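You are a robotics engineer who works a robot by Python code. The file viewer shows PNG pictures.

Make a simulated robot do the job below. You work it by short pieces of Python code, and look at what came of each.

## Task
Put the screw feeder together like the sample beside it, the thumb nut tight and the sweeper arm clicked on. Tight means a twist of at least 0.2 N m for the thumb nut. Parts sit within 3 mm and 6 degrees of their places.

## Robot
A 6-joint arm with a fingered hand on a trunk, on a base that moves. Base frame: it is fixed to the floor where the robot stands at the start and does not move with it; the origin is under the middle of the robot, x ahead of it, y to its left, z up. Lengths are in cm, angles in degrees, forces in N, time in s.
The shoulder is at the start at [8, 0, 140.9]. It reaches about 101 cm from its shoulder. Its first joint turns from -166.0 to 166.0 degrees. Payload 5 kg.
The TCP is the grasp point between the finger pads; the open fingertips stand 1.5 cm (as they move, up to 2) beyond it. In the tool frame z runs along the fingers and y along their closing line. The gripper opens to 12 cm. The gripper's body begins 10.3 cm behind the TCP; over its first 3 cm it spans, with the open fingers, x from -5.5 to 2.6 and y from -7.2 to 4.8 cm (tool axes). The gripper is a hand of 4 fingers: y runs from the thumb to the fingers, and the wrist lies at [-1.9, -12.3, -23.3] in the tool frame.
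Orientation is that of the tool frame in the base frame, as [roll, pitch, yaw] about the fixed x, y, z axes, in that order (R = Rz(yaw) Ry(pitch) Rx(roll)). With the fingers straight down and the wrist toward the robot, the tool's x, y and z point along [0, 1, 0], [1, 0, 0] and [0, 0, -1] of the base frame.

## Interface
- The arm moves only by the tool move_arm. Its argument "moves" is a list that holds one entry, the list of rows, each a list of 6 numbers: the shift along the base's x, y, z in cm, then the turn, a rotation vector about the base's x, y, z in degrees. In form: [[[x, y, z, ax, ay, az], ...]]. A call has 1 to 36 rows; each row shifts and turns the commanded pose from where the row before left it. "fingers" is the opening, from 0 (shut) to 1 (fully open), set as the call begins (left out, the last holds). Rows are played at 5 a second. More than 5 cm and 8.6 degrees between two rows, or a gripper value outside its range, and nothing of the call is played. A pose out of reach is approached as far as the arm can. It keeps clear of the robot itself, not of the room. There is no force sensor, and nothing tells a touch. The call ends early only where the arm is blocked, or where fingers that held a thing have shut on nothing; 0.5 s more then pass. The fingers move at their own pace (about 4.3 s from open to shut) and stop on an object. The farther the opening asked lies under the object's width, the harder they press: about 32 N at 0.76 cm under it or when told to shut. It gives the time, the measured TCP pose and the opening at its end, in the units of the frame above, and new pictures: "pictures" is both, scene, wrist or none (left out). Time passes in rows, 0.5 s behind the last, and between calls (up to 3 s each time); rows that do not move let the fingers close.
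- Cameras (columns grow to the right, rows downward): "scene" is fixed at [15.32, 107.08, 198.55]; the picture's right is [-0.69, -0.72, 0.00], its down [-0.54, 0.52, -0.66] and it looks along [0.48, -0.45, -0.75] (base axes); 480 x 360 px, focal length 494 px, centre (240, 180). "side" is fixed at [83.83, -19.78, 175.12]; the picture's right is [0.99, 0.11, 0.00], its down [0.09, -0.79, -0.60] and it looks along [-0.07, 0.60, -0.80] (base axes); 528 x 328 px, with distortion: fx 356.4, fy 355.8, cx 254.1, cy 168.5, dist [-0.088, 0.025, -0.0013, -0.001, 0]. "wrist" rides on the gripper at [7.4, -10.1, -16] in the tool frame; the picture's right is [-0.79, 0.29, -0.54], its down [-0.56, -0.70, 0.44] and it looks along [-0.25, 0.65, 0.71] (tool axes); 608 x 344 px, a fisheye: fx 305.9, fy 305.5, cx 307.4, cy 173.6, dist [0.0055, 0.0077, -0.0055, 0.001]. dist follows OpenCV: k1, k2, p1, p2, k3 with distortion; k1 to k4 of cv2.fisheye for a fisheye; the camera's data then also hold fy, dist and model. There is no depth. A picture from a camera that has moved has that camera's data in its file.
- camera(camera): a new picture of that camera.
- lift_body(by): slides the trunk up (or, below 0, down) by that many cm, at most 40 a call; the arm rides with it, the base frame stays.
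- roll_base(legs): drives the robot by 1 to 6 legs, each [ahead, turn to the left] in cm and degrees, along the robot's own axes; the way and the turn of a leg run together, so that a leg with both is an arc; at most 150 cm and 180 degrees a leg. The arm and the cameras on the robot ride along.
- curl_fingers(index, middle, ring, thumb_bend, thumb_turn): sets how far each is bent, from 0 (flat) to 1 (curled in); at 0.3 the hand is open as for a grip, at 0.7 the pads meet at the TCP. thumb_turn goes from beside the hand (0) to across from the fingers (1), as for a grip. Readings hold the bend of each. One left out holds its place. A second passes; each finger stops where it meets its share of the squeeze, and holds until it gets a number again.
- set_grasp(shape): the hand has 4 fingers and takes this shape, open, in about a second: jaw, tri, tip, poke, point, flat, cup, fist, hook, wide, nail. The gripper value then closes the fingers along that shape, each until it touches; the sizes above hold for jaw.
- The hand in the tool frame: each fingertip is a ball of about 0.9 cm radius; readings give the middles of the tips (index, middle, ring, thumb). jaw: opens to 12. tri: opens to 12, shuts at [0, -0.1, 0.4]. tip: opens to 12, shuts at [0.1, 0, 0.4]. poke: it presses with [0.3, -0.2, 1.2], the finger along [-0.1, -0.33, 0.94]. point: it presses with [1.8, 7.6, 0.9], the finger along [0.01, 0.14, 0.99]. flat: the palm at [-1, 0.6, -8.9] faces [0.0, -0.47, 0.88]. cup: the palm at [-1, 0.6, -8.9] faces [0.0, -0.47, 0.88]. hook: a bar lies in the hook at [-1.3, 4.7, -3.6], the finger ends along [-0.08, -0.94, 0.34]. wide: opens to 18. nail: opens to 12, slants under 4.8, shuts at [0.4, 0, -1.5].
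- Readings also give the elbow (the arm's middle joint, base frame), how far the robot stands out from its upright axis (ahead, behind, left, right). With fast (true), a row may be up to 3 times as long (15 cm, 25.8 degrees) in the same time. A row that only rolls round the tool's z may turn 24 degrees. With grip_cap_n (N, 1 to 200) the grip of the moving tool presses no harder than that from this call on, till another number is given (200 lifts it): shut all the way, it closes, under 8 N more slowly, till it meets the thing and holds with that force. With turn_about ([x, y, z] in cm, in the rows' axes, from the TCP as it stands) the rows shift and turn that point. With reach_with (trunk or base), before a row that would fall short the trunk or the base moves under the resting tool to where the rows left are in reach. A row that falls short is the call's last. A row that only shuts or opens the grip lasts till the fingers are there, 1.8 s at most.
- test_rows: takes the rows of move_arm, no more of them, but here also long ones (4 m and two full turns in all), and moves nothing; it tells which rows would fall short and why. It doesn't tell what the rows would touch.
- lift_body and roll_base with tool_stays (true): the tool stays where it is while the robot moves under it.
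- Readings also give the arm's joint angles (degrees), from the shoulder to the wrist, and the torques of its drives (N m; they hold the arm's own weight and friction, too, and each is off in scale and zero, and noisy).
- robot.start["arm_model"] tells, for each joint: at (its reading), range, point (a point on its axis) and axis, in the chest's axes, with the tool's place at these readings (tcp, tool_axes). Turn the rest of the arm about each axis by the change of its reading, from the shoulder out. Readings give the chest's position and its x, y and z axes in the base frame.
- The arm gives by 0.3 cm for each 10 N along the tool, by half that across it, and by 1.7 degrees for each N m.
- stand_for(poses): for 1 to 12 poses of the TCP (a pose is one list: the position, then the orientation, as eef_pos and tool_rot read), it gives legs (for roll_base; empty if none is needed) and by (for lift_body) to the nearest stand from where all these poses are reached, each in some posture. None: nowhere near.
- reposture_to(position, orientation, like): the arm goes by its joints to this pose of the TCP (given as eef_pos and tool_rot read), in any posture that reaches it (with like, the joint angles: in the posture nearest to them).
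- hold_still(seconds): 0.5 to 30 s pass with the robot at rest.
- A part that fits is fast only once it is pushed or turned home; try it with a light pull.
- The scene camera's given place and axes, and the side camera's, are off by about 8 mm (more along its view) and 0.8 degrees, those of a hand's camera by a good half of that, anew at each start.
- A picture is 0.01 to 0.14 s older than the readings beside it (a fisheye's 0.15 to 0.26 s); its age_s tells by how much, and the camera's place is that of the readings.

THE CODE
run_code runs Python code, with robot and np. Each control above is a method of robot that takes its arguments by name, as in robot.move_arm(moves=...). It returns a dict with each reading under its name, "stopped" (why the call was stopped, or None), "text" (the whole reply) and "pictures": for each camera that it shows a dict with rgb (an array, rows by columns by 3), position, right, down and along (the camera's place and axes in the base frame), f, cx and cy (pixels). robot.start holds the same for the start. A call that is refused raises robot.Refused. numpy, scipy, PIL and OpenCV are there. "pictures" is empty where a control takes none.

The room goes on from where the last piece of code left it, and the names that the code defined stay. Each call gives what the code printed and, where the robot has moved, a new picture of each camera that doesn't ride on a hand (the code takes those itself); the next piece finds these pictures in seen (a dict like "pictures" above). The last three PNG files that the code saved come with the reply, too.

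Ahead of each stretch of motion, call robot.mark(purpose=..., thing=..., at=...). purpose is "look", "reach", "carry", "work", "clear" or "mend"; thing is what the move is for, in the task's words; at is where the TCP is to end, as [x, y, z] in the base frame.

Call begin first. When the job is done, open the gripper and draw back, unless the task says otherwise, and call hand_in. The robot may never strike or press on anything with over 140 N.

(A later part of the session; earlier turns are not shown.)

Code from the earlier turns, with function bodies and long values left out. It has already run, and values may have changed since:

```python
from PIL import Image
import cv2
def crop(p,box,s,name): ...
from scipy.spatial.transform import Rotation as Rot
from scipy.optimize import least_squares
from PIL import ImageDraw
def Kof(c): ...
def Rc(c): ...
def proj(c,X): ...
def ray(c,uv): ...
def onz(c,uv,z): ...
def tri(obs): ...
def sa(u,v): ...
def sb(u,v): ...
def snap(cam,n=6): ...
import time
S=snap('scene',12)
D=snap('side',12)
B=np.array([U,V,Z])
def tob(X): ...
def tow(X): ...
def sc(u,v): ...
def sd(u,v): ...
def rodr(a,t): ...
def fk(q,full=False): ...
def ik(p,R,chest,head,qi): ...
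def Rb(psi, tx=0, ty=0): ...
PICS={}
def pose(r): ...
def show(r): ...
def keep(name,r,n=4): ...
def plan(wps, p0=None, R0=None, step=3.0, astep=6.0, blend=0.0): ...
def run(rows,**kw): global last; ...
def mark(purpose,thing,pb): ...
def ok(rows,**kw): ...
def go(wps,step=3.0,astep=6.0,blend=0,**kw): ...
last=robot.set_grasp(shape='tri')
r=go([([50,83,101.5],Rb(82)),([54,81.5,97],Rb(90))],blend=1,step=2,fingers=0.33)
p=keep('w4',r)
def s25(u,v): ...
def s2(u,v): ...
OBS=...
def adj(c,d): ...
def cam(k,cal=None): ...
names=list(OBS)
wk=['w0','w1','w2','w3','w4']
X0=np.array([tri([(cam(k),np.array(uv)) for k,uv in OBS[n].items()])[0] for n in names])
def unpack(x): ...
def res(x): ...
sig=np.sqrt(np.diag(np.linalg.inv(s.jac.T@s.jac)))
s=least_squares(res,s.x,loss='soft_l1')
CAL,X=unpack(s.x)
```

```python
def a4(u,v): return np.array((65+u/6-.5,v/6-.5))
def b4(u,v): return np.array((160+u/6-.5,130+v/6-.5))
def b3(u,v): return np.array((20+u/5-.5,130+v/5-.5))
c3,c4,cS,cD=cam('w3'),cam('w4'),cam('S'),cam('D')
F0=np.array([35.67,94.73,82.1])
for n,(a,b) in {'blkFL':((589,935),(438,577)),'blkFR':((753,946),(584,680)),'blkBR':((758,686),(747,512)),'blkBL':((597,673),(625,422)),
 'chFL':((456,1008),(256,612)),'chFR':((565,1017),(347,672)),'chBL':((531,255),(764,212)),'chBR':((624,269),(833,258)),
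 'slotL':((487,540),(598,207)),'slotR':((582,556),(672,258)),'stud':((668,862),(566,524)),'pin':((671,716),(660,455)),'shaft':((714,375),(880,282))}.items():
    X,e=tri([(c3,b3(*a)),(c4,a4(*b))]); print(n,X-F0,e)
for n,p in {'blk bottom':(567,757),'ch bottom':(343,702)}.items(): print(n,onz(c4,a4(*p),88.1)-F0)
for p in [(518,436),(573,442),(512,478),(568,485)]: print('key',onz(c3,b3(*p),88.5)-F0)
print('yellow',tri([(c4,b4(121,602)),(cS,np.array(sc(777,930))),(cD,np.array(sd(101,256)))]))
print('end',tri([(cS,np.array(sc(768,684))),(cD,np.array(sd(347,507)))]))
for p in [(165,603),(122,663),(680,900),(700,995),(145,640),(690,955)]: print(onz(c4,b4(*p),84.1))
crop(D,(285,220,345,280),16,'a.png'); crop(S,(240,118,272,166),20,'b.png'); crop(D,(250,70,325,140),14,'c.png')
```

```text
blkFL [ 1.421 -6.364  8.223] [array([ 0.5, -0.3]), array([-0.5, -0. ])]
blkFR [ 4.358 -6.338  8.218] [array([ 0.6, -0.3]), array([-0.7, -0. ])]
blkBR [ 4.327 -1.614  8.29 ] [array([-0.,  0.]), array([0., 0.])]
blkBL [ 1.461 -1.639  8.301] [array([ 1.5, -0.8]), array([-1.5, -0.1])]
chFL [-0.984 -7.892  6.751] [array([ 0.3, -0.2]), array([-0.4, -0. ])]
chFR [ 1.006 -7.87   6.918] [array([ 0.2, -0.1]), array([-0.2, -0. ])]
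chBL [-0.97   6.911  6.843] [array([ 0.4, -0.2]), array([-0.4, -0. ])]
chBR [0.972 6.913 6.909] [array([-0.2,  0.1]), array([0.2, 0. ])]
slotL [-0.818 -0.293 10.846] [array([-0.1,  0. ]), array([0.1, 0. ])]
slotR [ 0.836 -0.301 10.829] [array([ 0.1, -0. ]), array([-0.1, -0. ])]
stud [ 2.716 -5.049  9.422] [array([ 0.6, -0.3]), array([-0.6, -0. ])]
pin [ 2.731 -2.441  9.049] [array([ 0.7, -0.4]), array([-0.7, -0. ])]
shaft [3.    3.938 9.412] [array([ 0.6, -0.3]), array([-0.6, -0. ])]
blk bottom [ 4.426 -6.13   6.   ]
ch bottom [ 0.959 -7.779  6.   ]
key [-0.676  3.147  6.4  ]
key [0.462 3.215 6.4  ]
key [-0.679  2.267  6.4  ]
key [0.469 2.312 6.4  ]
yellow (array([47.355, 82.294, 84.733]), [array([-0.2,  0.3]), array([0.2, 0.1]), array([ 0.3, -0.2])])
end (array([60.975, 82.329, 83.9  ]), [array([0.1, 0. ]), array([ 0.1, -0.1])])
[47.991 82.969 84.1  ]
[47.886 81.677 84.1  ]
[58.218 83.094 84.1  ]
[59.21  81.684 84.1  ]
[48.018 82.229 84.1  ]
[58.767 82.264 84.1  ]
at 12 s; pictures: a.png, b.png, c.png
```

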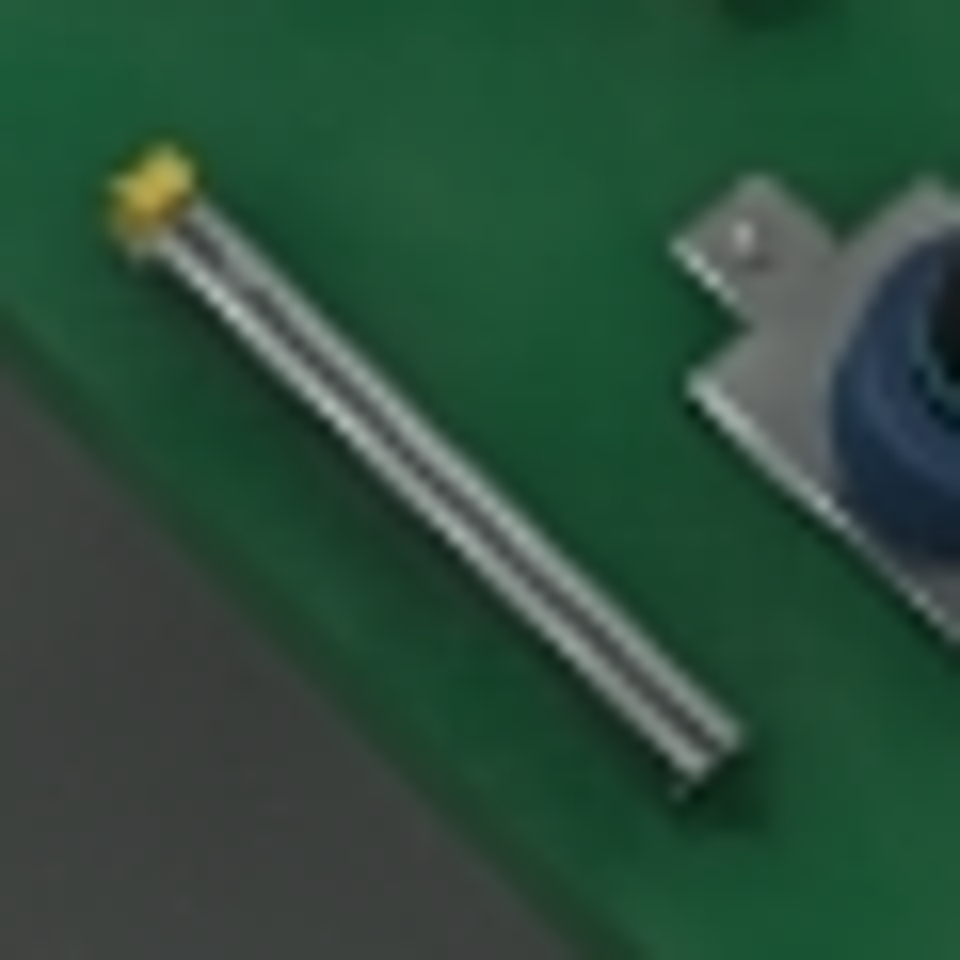

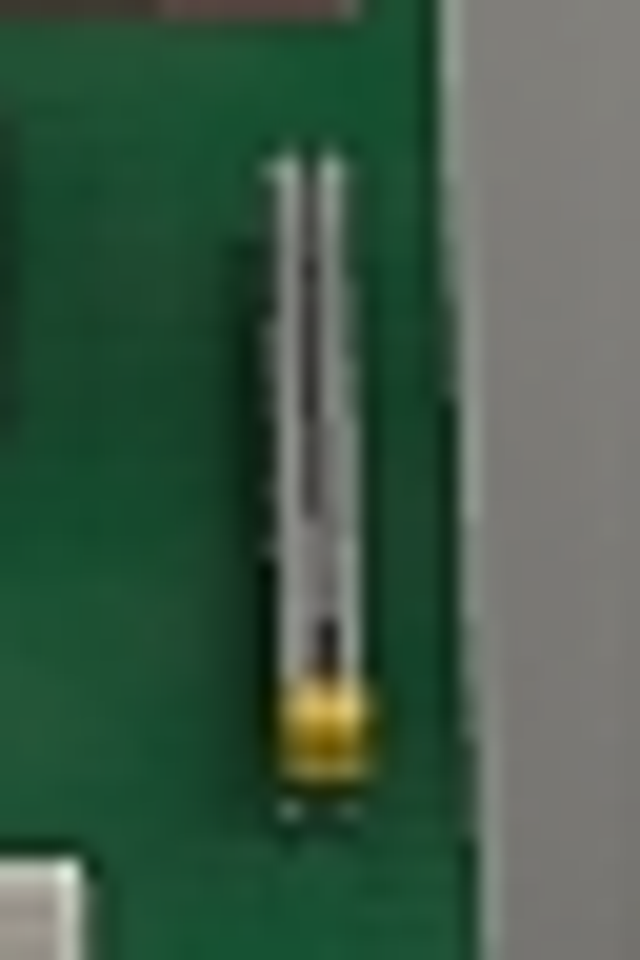

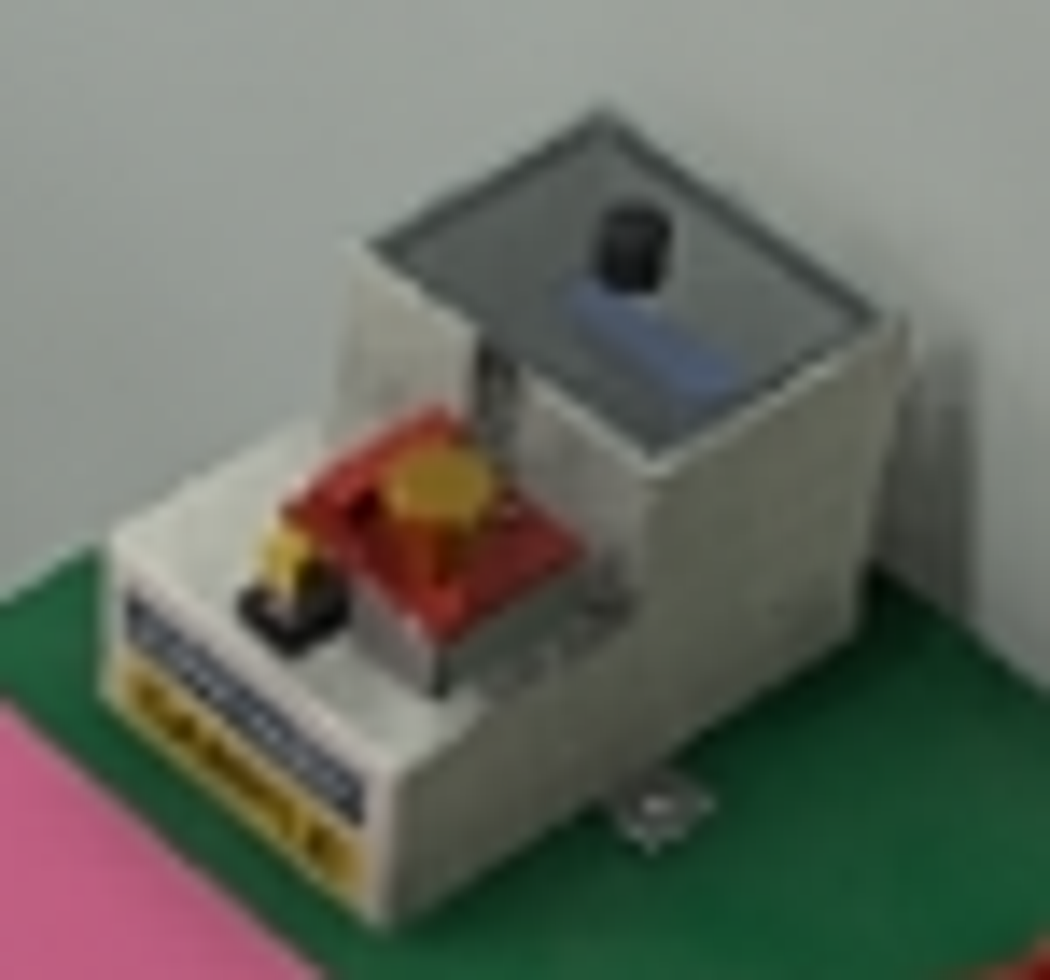

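```python
from scipy.ndimage import map_coordinates
M=dict(tz=82.1,fu=35.67,fv=94.73,fa=0.,su=10.8,sv=112.6,sa=0.,bw=5.5,bl=8.5,dh=6.,hh=11.,hy=-.5,wt=.3,sw=.85,
 cw=.97,cy0=-7.88,cy1=6.9,cz=6.8,ct=.33,kx0=1.4,kx1=4.4,ky0=-6.3,ky1=-1.6,kz=8.2,
 mu=14.25,mv=91.8,ma=0.,mw=11.95,ml=10.5,mt=.1,ru=54.,rv=82.3,ra=0.,rl=7.,rw=.6,rh=2.,yl=.8,yh=2.7,bv=124.5)
def Rz(a): 
    a=np.radians(a); return np.array([[np.cos(a),-np.sin(a),0],[np.sin(a),np.cos(a),0],[0,0,1]])
def rect(x0,x1,y0,y1,z): 
    c=[(x0,y0,z),(x1,y0,z),(x1,y1,z),(x0,y1,z)]; return [(c[i],c[(i+1)%4]) for i in range(4)]
def verts(x0,x1,y0,y1,z0,z1): return [((x,y,z0),(x,y,z1)) for x in (x0,x1) for y in (y0,y1)]
def circ(x,y,r,z,n=16):
    a=np.linspace(0,2*np.pi,n+1); c=np.c_[x+r*np.cos(a),y+r*np.sin(a),z+0*a]; return [(c[i],c[i+1]) for i in range(n)]
def feeder(m,sample=False):
    g=type('o',(),m); E=[]
    E+=rect(-g.bw,g.bw,g.hy,g.bl,g.hh)[1:]
    E+=[((-g.bw,-g.bl,g.dh),(-g.bw,g.hy,g.dh)),((g.bw,-g.bl,g.dh),(g.bw,g.hy,g.dh)),((-g.bw,-g.bl,g.dh),(g.bw,-g.bl,g.dh))]
    E+=rect(-g.bw,g.bw,-g.bl,g.bl,0)
    for x in (-g.bw,g.bw): E+=[((x,-g.bl,0),(x,-g.bl,g.dh)),((x,g.bl,0),(x,g.bl,g.hh)),((x,g.hy,g.dh),(x,g.hy,g.hh))]
    Bx=[(-g.bw,g.bw,-g.bl,g.bl,0,g.dh),(-g.bw,-g.bw+g.wt,g.hy,g.bl,0,g.hh),(g.bw-g.wt,g.bw,g.hy,g.bl,0,g.hh),(-g.bw,g.bw,g.bl-g.wt,g.bl,0,g.hh),(-g.bw,-g.sw,g.hy,g.hy+g.wt,0,g.hh),(g.sw,g.bw,g.hy,g.hy+g.wt,0,g.hh),(g.kx0,g.kx1,g.ky0,g.ky1,0,g.kz)]
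    if not sample:
        E+=rect(-g.cw,g.cw,g.cy0,g.cy1,g.cz)+rect(-g.cw,g.cw,g.cy0,g.cy1,g.dh)+rect(-g.cw+g.ct,g.cw-g.ct,g.cy0+g.ct,g.cy1-g.ct,g.cz)+rect(-g.cw+g.ct,g.cw-g.ct,g.cy0+g.ct,g.cy1-g.ct,g.dh)
        E+=rect(g.kx0,g.kx1,g.ky0,g.ky1,g.kz)
        Bx+=[(-g.cw,-g.cw+g.ct,g.cy0,g.cy1,0,g.cz),(g.cw-g.ct,g.cw,g.cy0,g.cy1,0,g.cz),(-g.cw,g.cw,g.cy0,g.cy0+g.ct,0,g.cz),(-g.cw,g.cw,g.cy1-g.ct,g.cy1,0,g.cz)]
    return np.array(E,float),np.array(Bx,float)
def rail(m):
    g=type('o',(),m)
    E=rect(-g.rl+g.yl,g.rl,-g.rw,g.rw,g.rh)+rect(-g.rl,-g.rl+g.yl,-g.rw,g.rw,g.yh)+rect(-g.rl,-g.rl+g.yl,-g.rw,g.rw,g.rh)+verts(-g.rl,-g.rl+g.yl,-g.rw,g.rw,g.rh,g.yh)
    return np.array(E,float),np.array([(-g.rl,g.rl,-g.rw,g.rw,0,g.rh),(-g.rl,-g.rl+g.yl,-g.rw,g.rw,0,g.yh)])
OBJ={'F':lambda m,k:(Rz(m['fa']),np.array([m['fu'],m['fv'],m['tz']]))+feeder(m),
 'Sm':lambda m,k:(Rz(m['sa']),np.array([m['su'],m['sv'],m['tz']]))+feeder(m,True),
 'mat':lambda m,k:(Rz(m['ma']),np.array([m['mu'],m['mv'],m['tz']]),np.array(rect(-m['mw'],m['mw'],-m['ml'],m['ml'],m['mt'])),np.zeros((0,6))),
 'rail0':lambda m,k:(Rz(m['ra']),np.array([m['ru'],m['rv'],m['tz']]))+rail(m)}
USE={k:['F','Sm','mat','rail0'] for k in ['S','D','w0','w1','w2','w3','w4']}
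HO=np.array([(1520,860),(610,860),(612,825),(665,745),(760,690),(830,560),(880,485),(820,470),(765,410),(800,340),(870,290),(1000,210),(1100,220),(1250,300),(1400,335),(1520,430)])/2.5
H4=np.array([(1520,860),(1280,860),(1140,640),(1000,760),(880,805),(690,765),(670,690),(700,645),(800,640),(830,580),(715,510),(750,410),(830,310),(1000,210),(1100,220),(1250,300),(1400,335),(1520,430)])/2.5
MASK={k:[HO] for k in ['w0','w1','w2','w3']}; MASK['w4']=[H4]
def visible(c,X,objs):
    vis=np.ones(len(X),bool)
    for R,t,E,Bx in objs:
        o=(c['position']-t)@R; d=(X-t)@R-o; d[np.abs(d)<1e-9]=1e-9
        for b in Bx:
            lo=(b[0::2]+.01-o)/d; hi=(b[1::2]-.01-o)/d
            tn=np.minimum(lo,hi).max(1); tf=np.maximum(lo,hi).min(1); vis&=~((tn<tf)&(tn<1)&(tf>0))
    return vis
def samples(k,m,c=None,sp=2.5):
    c=c or cam(k); objs={n:OBJ[n](m,k) for n in USE[k]}; out={}
    h,w=c['rgb'].shape[:2]; mk=np.zeros((h,w),np.uint8)
    for pl in MASK.get(k,[]): cv2.fillPoly(mk,[np.round(pl).astype(np.int32)],1)
    for n,(R,t,E,Bx) in objs.items():
        Ew=E@R.T+t; I=[];T=[]
        for i,e in enumerate(Ew):
            L=np.linalg.norm(np.diff(proj(c,e),axis=0)); mg=min(2.,L/2); nn=max(1,int((L-2*mg)/sp)+1)
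            ts=np.linspace(mg/L,1-mg/L,nn) if nn>1 else [.5]
            I+=[i]*nn; T+=list(ts)
        I=np.array(I);T=np.array(T); X=Ew[I,0]+(Ew[I,1]-Ew[I,0])*T[:,None]
        uv=proj(c,X); tg=proj(c,X+1e-3*(Ew[I,1]-Ew[I,0]))-uv; tg/=np.linalg.norm(tg,axis=1)[:,None]+1e-12
        g=visible(c,X,objs.values())&(uv[:,0]>5)&(uv[:,0]<w-6)&(uv[:,1]>4)&(uv[:,1]<h-5)
        g[g]=mk[uv[g,1].astype(int),uv[g,0].astype(int)]==0
        out[n]=(I[g],T[g],uv[g],tg[g])
    return out
def measure(k,m,rng=1.5,thr=9,c=None):
    img=PICS[k]['f32']; out={}
    for n,(I,T,uv,tg) in samples(k,m,c).items():
        if len(I)==0: continue
        nr=np.c_[-tg[:,1],tg[:,0]]; ds=np.arange(-rng-.75,rng+.76,.125)
        pr=0
        for o in (-.8,0,.8):
            q=uv[:,None]+nr[:,None]*ds[None,:,None]+o*tg[:,None]
            pr=pr+np.stack([map_coordinates(img[...,ch],[q[...,1],q[...,0]],order=3,mode='nearest') for ch in range(3)],-1)/3
        gr=np.linalg.norm(pr[:,12:]-pr[:,:-12],axis=2)/1.5/1.732; dd=ds[6:-6]
        j=gr.argmax(1); g=(j>0)&(j<len(dd)-1)&(gr.max(1)>thr); j=np.clip(j,1,len(dd)-2); a=np.arange(len(j))
        y0,y1,y2=gr[a,j-1],gr[a,j],gr[a,j+1]; off=dd[j]+.125*.5*(y0-y2)/(y0-2*y1+y2-1e-9)
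        out[n]=(I[g],T[g],(uv+nr*off[:,None])[g],nr[g],np.clip(y1[g]/20,0,1))
    return out
def eres(k,m,c,me):
    o=[]
    for n,(I,T,q,nr,w) in me.items():
        if len(I)==0: continue
        R,t,E,Bx=OBJ[n](m,k); X=(E[I,0]+(E[I,1]-E[I,0])*T[:,None])@R.T+t
        o.append(((proj(c,X)-q)*nr).sum(1)*w)
    return np.concatenate(o) if o else np.zeros(0)
def overlay(k,box,s,name,m=None,c=None,pts=None,gain=1,use=None):
    m=m or M; c=c or cam(k); im=Image.fromarray(np.clip(PICS[k]['f32']*gain,0,255).astype(np.uint8)).crop(box); im=im.resize((int(im.width*s),int(im.height*s)),Image.BICUBIC); d=ImageDraw.Draw(im)
    old=USE.get(k); 
    if use is not None: USE[k]=use
    for n,(I,T,uv,tg) in samples(k,m,c,sp=max(1,8/s)).items():
        for q in (uv+.5-box[:2])*s: d.ellipse([q[0]-1,q[1]-1,q[0]+1,q[1]+1],fill=(255,0,255) if n in('F','Sm','mat') else (0,255,255))
    USE[k]=old
    if pts is not None:
        for q in (proj(c,pts)+.5-box[:2])*s: d.ellipse([q[0]-1.5,q[1]-1.5,q[0]+1.5,q[1]+1.5],fill=(255,255,0))
    im.save(name)
M0=dict(M)
def bundle(keys,free,rng=1.5,glob=True,prior=None,ps=(.04,.08),extra=None):
    global M,CAL
    me={k:measure(k,M,rng) for k in keys}; ck=([x for x in ('he','S','D')] if glob else [])+[k for k in keys if k[0] not in 'SD']
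    x0=np.r_[[M[f] for f in free],np.concatenate([CAL.get(k,np.zeros(6)) for k in ck]) if ck else []]; prior=prior or {}
    def un(x):
        m=dict(M); m.update(zip(free,x[:len(free)])); cal=dict(CAL)
        for i,k in enumerate(ck): cal[k]=x[len(free)+6*i:len(free)+6*i+6]
        return m,cal
    def rs(x):
        m,cal=un(x); m['cal']=cal
        e=np.concatenate([eres(k,m,cam(k,cal),me[k]) for k in keys])/.3
        o=[np.sign(e)*np.sqrt(2*np.log1p(e*e/2))/3]
        for k in ck: o.append(cal[k]/(.35 if k=='he' else .7 if k in 'SD' else np.array([ps[0]]*3+[ps[1]]*3)))
        o.append([(m[f]-prior.get(f,(M[f],1))[0])/prior.get(f,(0,3))[1] for f in free])
        if extra: o.append(extra(m,cal))
        return np.concatenate(o)
    def jac(x):
        r0=rs(x); return np.array([(rs(x+1e-4*np.eye(len(x))[i])-r0)/1e-4 for i in range(len(x))]).T
    s=least_squares(rs,x0,jac=jac,max_nfev=12); M,CAL=un(s.x); sg=np.sqrt(np.diag(np.linalg.inv(s.jac.T@s.jac)))
    print(' '.join('%s=%.3f(%.3f)'%(f,M[f],sg[i]) for i,f in enumerate(free)))
    mm=dict(M,cal=CAL)
    for i,k in enumerate(ck): print(k,CAL[k],sg[len(free)+6*i:len(free)+6*i+6] if k=='he' else '', ('n %d med %.2f'%(len(eres(k,mm,cam(k),me[k])),np.median(np.abs(eres(k,mm,cam(k),me[k]))))) if k in me else '')
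t=time.time()
free=[f for f in M if f not in('wt','sw','bv','mt')]
bundle(list(USE),free,2.0); bundle(list(USE),free,1.25); print(time.time()-t)
overlay('w3',(20,130,280,344),5,'a.png'); overlay('w4',(65,0,305,310),4,'b.png'); overlay('S',(95,110,275,300),6,'c.png')
```

```text
tz=82.065(0.320) fu=35.531(0.126) fv=94.635(0.120) fa=-0.105(0.118) su=10.591(0.135) sv=112.392(0.132) sa=-0.386(0.149) bw=5.510(0.012) bl=8.492(0.020) dh=5.727(0.040) hh=10.954(0.043) hy=-0.469(0.039) cw=1.032(0.013) cy0=-7.919(0.038) cy1=7.056(0.049) cz=6.518(0.053) ct=0.351(0.017) kx0=1.380(0.019) kx1=4.383(0.022) ky0=-6.368(0.038) ky1=-1.561(0.032) kz=7.957(0.060) mu=13.997(0.140) mv=91.587(0.138) ma=0.151(0.137) mw=12.137(0.027) ml=10.578(0.024) ru=53.898(0.170) rv=82.197(0.146) ra=-0.108(0.222) rl=7.103(0.112) rw=0.634(0.012) rh=1.762(0.207) yl=0.844(0.051) yh=2.402(0.233)
he [ 0.222 -0.027  0.346 -0.281  0.067  0.189] [0.203 0.185 0.23  0.088 0.082 0.096] 
S [ 0.259  0.116 -0.144 -0.238  0.144 -0.365]  n 448 med 0.31
D [ 0.577  0.06  -0.468 -0.116  0.169  0.132]  n 402 med 0.17
w0 [-0.011  0.002  0.002 -0.    -0.07  -0.044]  n 237 med 0.21
w1 [-0.016  0.048 -0.034 -0.179 -0.058 -0.062]  n 174 med 0.17
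w2 [ 0.021 -0.034  0.019  0.038  0.099  0.045]  n 202 med 0.25
w3 [-0.021  0.017  0.087  0.044  0.068 -0.072]  n 667 med 0.13
w4 [ 0.029 -0.034 -0.07   0.082 -0.035  0.142]  n 563 med 0.21
tz=82.025(0.319) fu=35.500(0.126) fv=94.617(0.120) fa=-0.110(0.118) su=10.549(0.134) sv=112.357(0.132) sa=-0.407(0.149) bw=5.511(0.012) bl=8.502(0.020) dh=5.747(0.040) hh=10.985(0.043) hy=-0.495(0.037) cw=1.033(0.012) cy0=-7.927(0.034) cy1=7.048(0.046) cz=6.552(0.049) ct=0.351(0.016) kx0=1.380(0.019) kx1=4.383(0.021) ky0=-6.376(0.037) ky1=-1.561(0.032) kz=7.981(0.057) mu=13.956(0.139) mv=91.582(0.138) ma=0.094(0.134) mw=12.145(0.028) ml=10.590(0.024) ru=53.873(0.170) rv=82.186(0.145) ra=-0.093(0.223) rl=7.105(0.113) rw=0.636(0.012) rh=1.726(0.204) yl=0.847(0.051) yh=2.371(0.233)
he [ 0.191  0.004  0.315 -0.263  0.067  0.194] [0.202 0.185 0.23  0.087 0.083 0.096] 
S [ 0.366  0.155 -0.181 -0.244  0.108 -0.344]  n 451 med 0.27
D [ 0.509  0.064 -0.498 -0.114  0.184  0.138]  n 406 med 0.15
w0 [-0.014  0.004  0.002 -0.013 -0.085 -0.049]  n 222 med 0.19
w1 [-0.016  0.052 -0.032 -0.186 -0.056 -0.067]  n 168 med 0.16
w2 [ 0.018 -0.031  0.026  0.036  0.102  0.049]  n 187 med 0.19
w3 [-0.021  0.01   0.084  0.047  0.087 -0.066]  n 663 med 0.11
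w4 [ 0.035 -0.035 -0.076  0.102 -0.045  0.143]  n 598 med 0.21
5.3255767822265625
at 12 s; pictures: a.png, b.png, c.png
```

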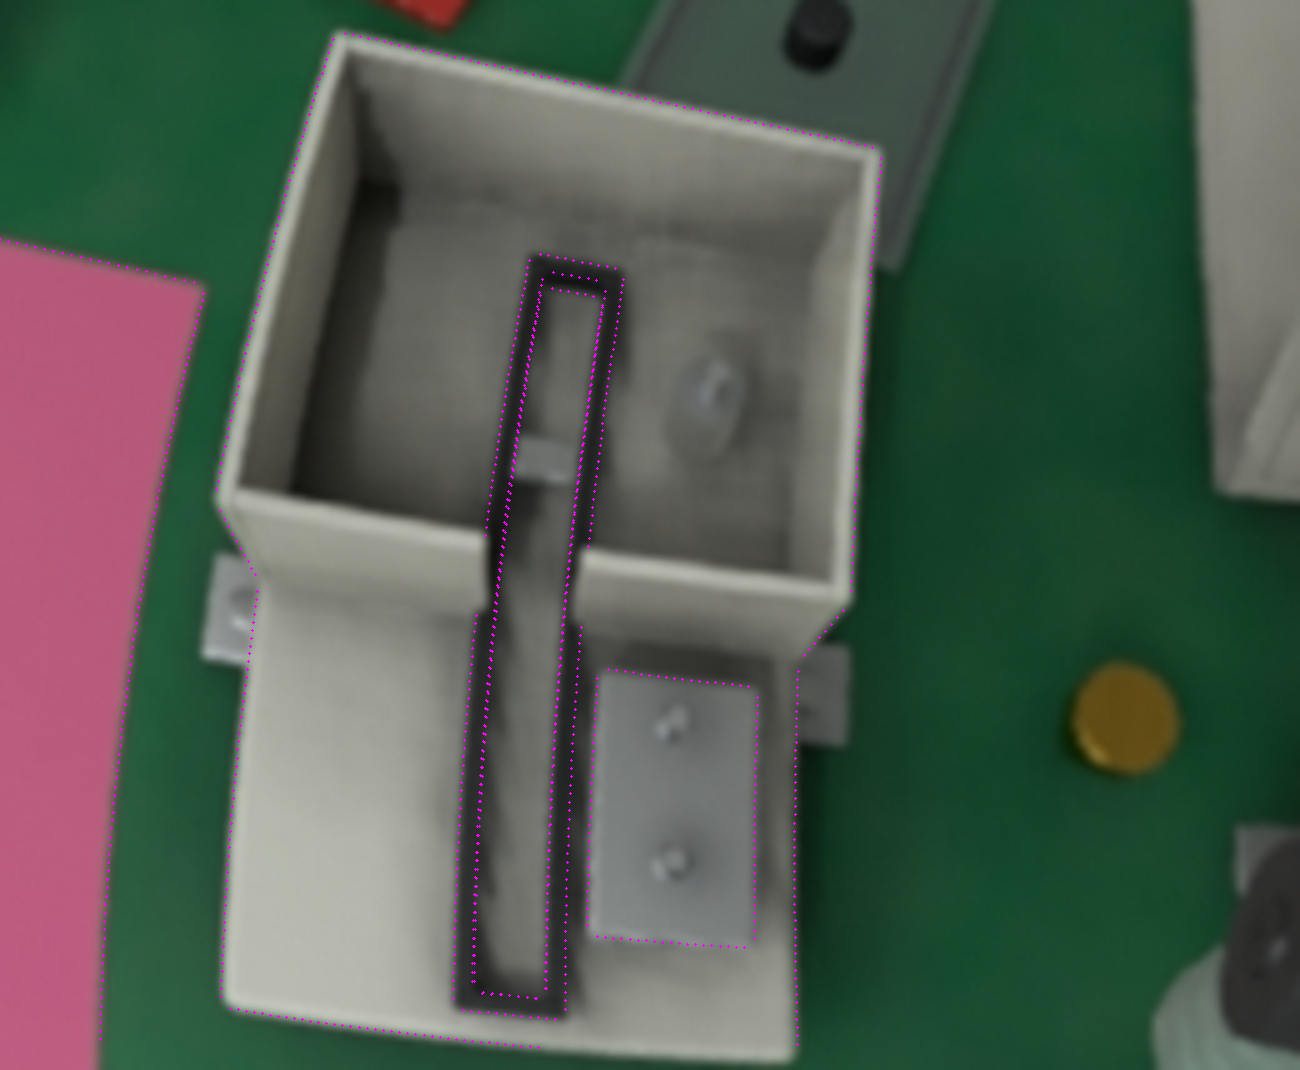

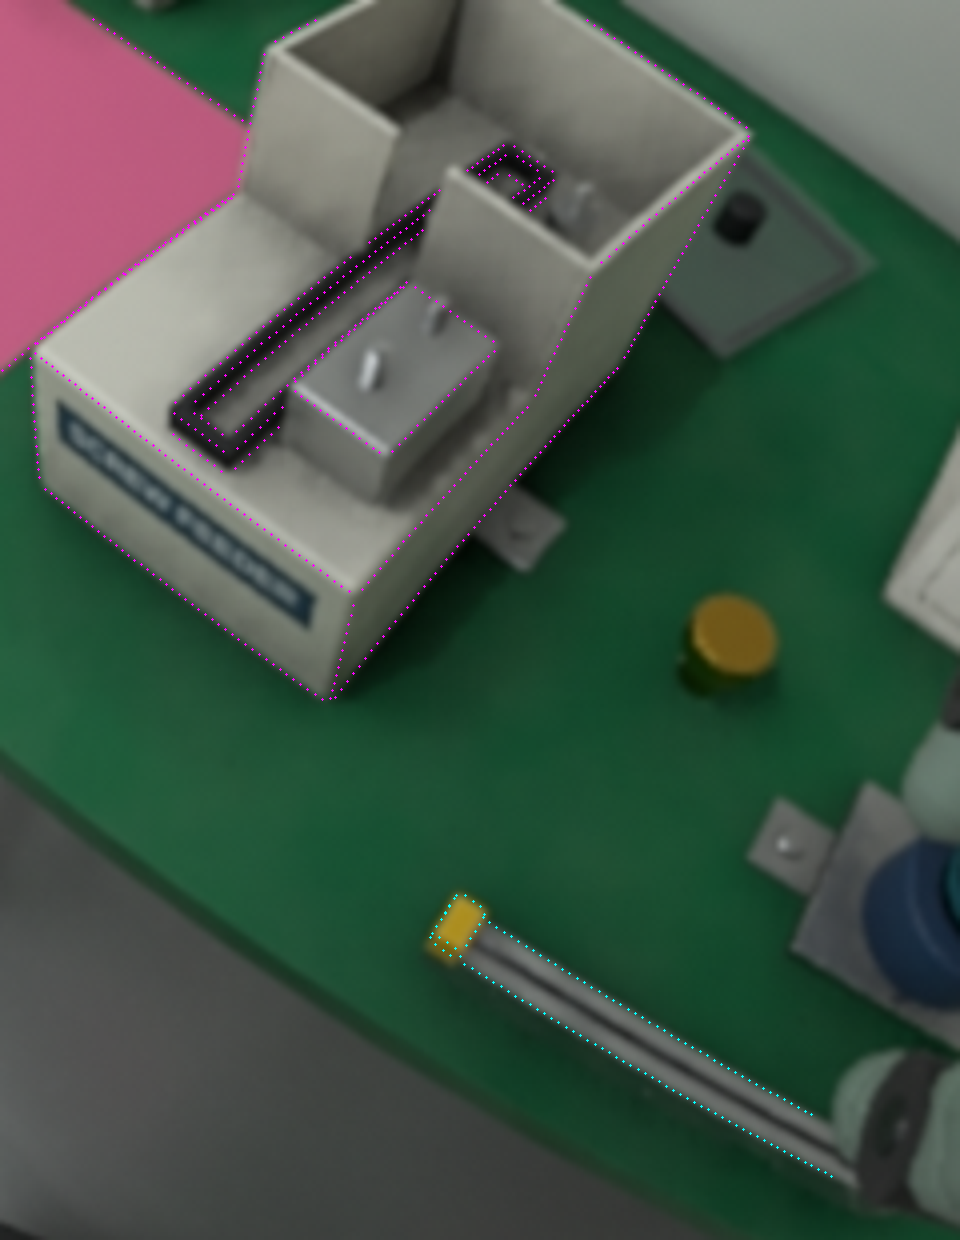

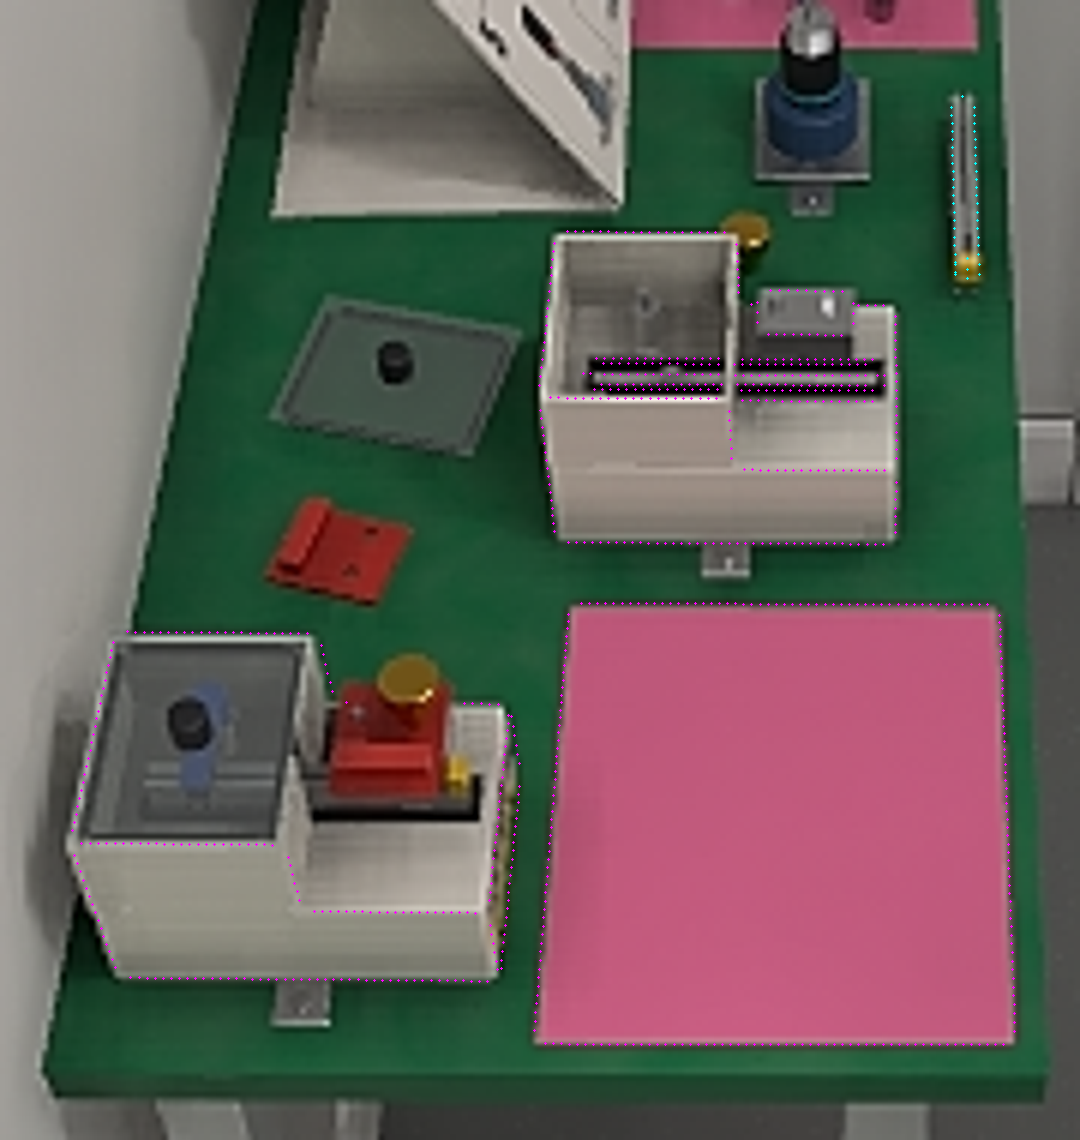

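```python
HEp=np.mean([PICS[k]['tR'].T@(PICS[k]['position']-PICS[k]['tp']) for k in wk],0)
HER=Rot.from_matrix([Rc(PICS[k])@PICS[k]['tR'] for k in wk]).mean().as_matrix()
def toolcam(cal=None):
    cal=cal or CAL; c={a:PICS['w0'][a] for a in ('f','fy','cx','cy','dist','model')}; c['position']=HEp; c['right'],c['down'],c['along']=HER; return adj(c,cal['he'])
def ballpts(c,X,r,n=40):
    d=X-c['position']; d/=np.linalg.norm(d); a=np.cross(d,[.3,.5,.8]); a/=np.linalg.norm(a); b=np.cross(d,a); t=np.linspace(0,2*np.pi,n,endpoint=False)
    return X+r*(np.cos(t)[:,None]*a+np.sin(t)[:,None]*b)
def tipov(k,box,s,name,r=.9):
    c=toolcam(); im=Image.fromarray(PICS[k]['rgb']).crop(box); im=im.resize((int(im.width*s),int(im.height*s)),Image.BICUBIC); d=ImageDraw.Draw(im)
    for X in PICS[k]['r']['fingertips']:
        for q in (proj(c,ballpts(c,np.array(X),r))+.5-box[:2])*s: d.ellipse([q[0]-1,q[1]-1,q[0]+1,q[1]+1],fill=(255,255,0))
    im.save(name)
tipov('w4',(260,160,380,310),8,'a.png'); tipov('w1',(235,125,395,344),5,'b.png')
PICS['S4']=snap('scene',4); USE['S4']=[]
p,R=pose(last); c=cam('S4'); pts=np.concatenate([ballpts(c,tob(p+R@np.array(X)),.9,16) for X in last['fingertips']])
overlay('S4',(225,55,315,130),12,'c.png',pts=pts)
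```

```text
at 12 s; pictures: a.png, b.png, c.png
```

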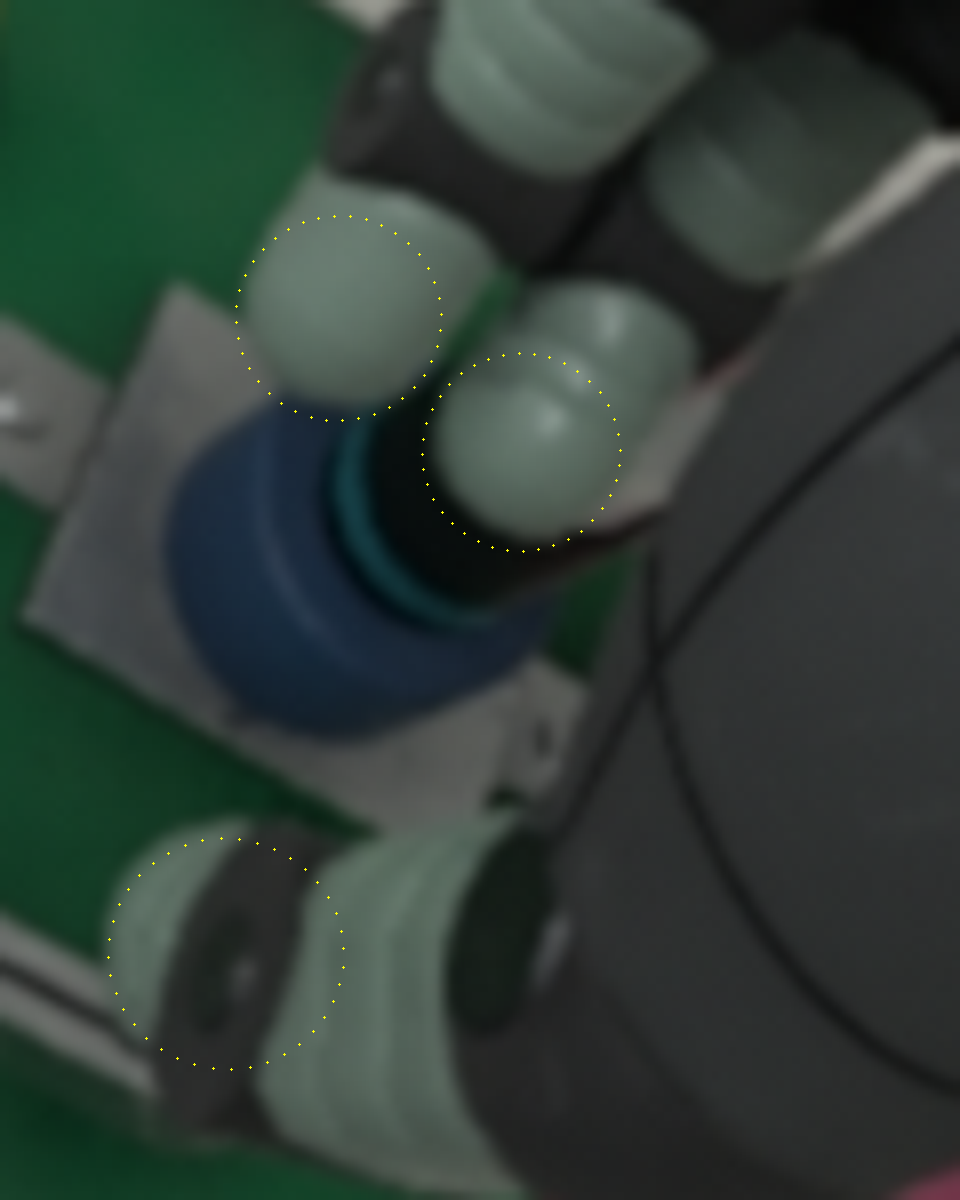

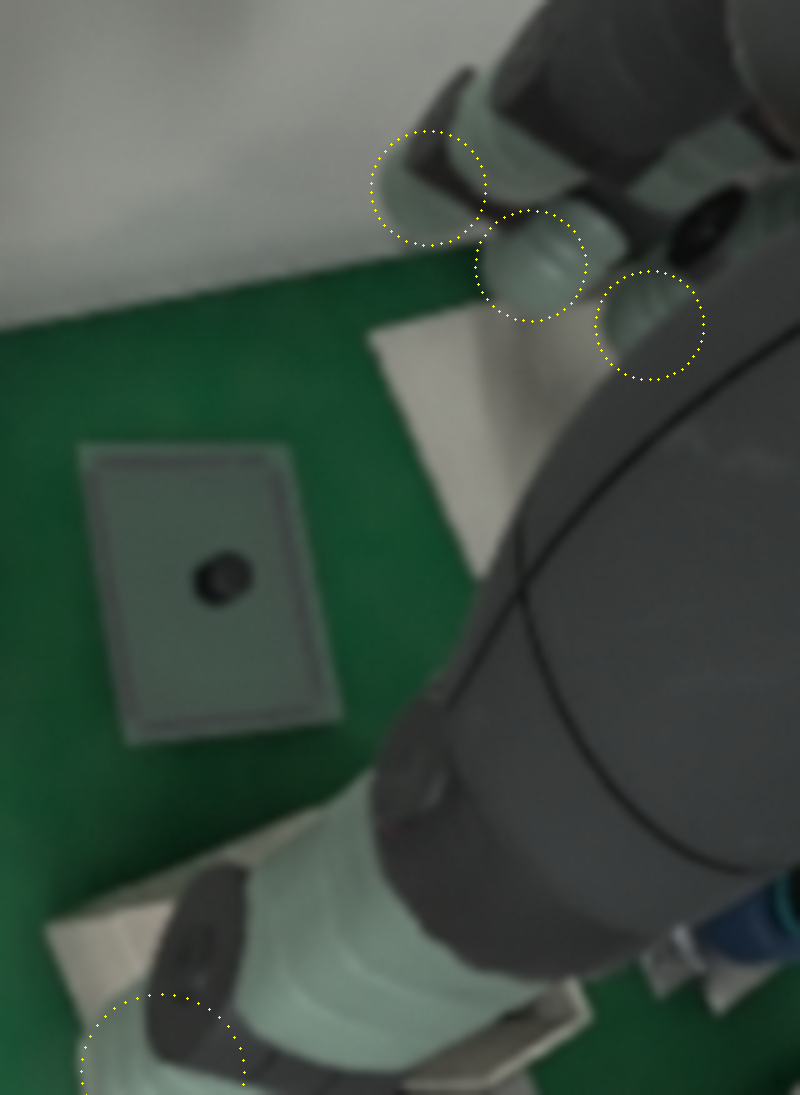

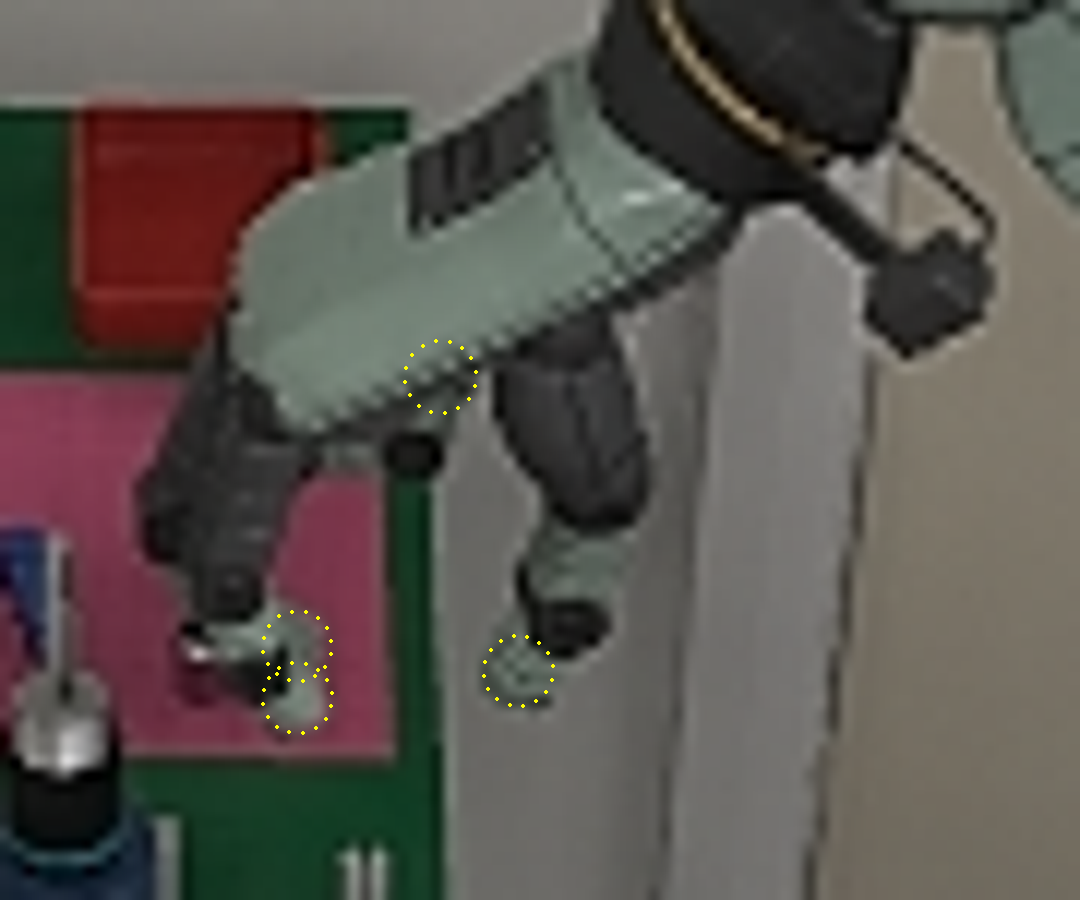

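```python
TIPOBS=[(PICS['w4']['r']['fingertips'][i],np.array([260+u/8-.5,160+v/8-.5])) for i,u,v in [(0,343,306),(1,528,441),(3,228,941)]]
def tipres(m,cal):
    c=toolcam(cal); return np.concatenate([(proj(c,X)[0]-q)/.8 for X,q in TIPOBS])
bundle(['S','D']+wk,free,1.25,extra=tipres)
def onplane(c,uv,P0,n):
    d=ray(c,uv); return c['position']+d*((P0-c['position'])@n)/(d@n)
c=cam('S4'); pb=tob(p); Rtb=B@R
for u,v in [(275,720),(180,650),(135,490),(215,330),(240,230),(530,705),(605,640),(650,490),(610,320)]:
    X=onplane(c,(225+u/12-.5,55+v/12-.5),pb+Rtb[:,0]*(1.1 if u<400 else .3),Rtb[:,0]); print((X-pb)@Rtb)
cS,cD=cam('S'),cam('D')
print('clutch top',tri([(cS,np.array(sc(540,455))),(cD,np.array(sd(542,203)))]))
print('clutch disc',tri([(cS,np.array(sc(541,583))),(cD,np.array(sd(508,275)))]))
for q in [(585,640),(612,715)]: print(onplane(cS,sc(*q),np.array([59.4,0,0]),np.array([1.,0,0])))
```

```text
tz=81.898(0.117) fu=35.519(0.081) fv=94.555(0.060) fa=-0.078(0.103) su=10.544(0.097) sv=112.281(0.069) sa=-0.368(0.138) bw=5.514(0.010) bl=8.507(0.018) dh=5.752(0.039) hh=10.995(0.041) hy=-0.501(0.037) cw=1.033(0.012) cy0=-7.932(0.033) cy1=7.052(0.045) cz=6.559(0.049) ct=0.351(0.016) kx0=1.380(0.019) kx1=4.386(0.021) ky0=-6.379(0.037) ky1=-1.563(0.032) kz=7.989(0.057) mu=13.964(0.095) mv=91.513(0.071) ma=0.106(0.123) mw=12.152(0.026) ml=10.595(0.022) ru=53.907(0.137) rv=82.122(0.098) ra=-0.061(0.216) rl=7.105(0.111) rw=0.636(0.011) rh=1.745(0.201) yl=0.847(0.051) yh=2.390(0.230)
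he [ 0.156  0.125  0.362 -0.241  0.059  0.175] [0.042 0.057 0.146 0.076 0.082 0.091] 
S [ 0.404  0.2   -0.158 -0.253  0.119 -0.369]  n 451 med 0.27
D [ 0.533  0.125 -0.495 -0.143  0.15   0.139]  n 409 med 0.15
w0 [-0.013  0.007  0.001 -0.028 -0.08  -0.048]  n 222 med 0.19
w1 [-0.015  0.05  -0.031 -0.181 -0.051 -0.066]  n 169 med 0.15
w2 [ 0.019 -0.033  0.028  0.045  0.104  0.048]  n 187 med 0.19
w3 [-0.018  0.006  0.086  0.055  0.092 -0.064]  n 664 med 0.11
w4 [ 0.028 -0.035 -0.079  0.104 -0.061  0.141]  n 599 med 0.21
[1.1   3.316 1.269]
[ 1.1    5.777 -1.109]
[ 1.1    6.898 -6.331]
[  1.1     4.924 -11.282]
[  1.1     4.338 -14.253]
[ 0.3   -3.332  1.475]
[ 0.3   -5.166 -0.73 ]
[ 0.3   -6.031 -5.649]
[  0.3    -4.737 -10.946]
clutch top (array([59.572, 90.632, 95.957]), [array([-0.1, -0.1]), array([-0.1,  0.1])])
clutch disc (array([59.561, 90.714, 90.007]), [array([-0.3, -0.2]), array([-0.3,  0.2])])
[59.4   89.035 87.305]
[59.4   88.032 83.535]
at 12 s; pictures: none, as the robot has not moved
```

```python
def keep(name,r,n=4):
    p=snap('wrist',n); p['tp'],p['tR']=pose(r); p['r']={k:v for k,v in r.items() if k!='pictures'}; PICS[name]=p
    print('he',p['tR'].T@(p['position']-p['tp']), np.degrees(Rot.from_matrix(Rc(p)@p['tR']).as_rotvec()))
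    if 'wrist' in r.get('pictures',{}):
        c=r['pictures']['wrist']; print('he(move)',p['tR'].T@(c['position']-p['tp']), np.degrees(Rot.from_matrix(Rc(c)@p['tR']).as_rotvec()))
    return p
mark('reach','rail of the screw feeder',[56.65,82.13,83.75])
r=go([([56.4,82.05,91],Rb(90)),([56.65,82.13,83.75],Rb(90))],blend=1,step=1.6,fingers=0.21,pictures='wrist')
p=keep('w5',r); USE['w5']=['F','mat','rail0']; MASK['w5']=[H4]
overlay('w5',(0,0,608,344),2.5,'a.png'); overlay('w5',(150,130,390,320),5,'b.png')
PICS['S5']=snap('scene',4); USE['S5']=['rail0']; overlay('S5',(215,80,305,165),12,'c.png')
```

```text
every row is in reach
t 14.3 tcp_b [56.529 82.015 83.82 ] psi 89.60 z [ 0.009  0.003 -1.   ] w 2.24 stop None
   q [-23.8, -14.6, 0.0, 122.1, 13.8, -73.0, -22.8] tq [-2.48, 8.61, -1.34, 10.52, 0.54, 1.23, 0.01] chest [57.25, -0.1, 140.85]
   tips [[1.07, 2.11, 0.53], [-1.18, 2.22, 0.5], [-3.25, -0.8, -6.5], [-0.15, -2.28, 0.41]] [0.61, 0.61, 0.95, 0.62, 1.0]
he [  7.477  -9.883 -16.06 ] [  34.687  -48.024 -140.58 ]
he(move) [  7.477  -9.883 -16.06 ] [  34.687  -48.024 -140.58 ]
at 14 s; pictures: scene, side, a.png, b.png, c.png
```

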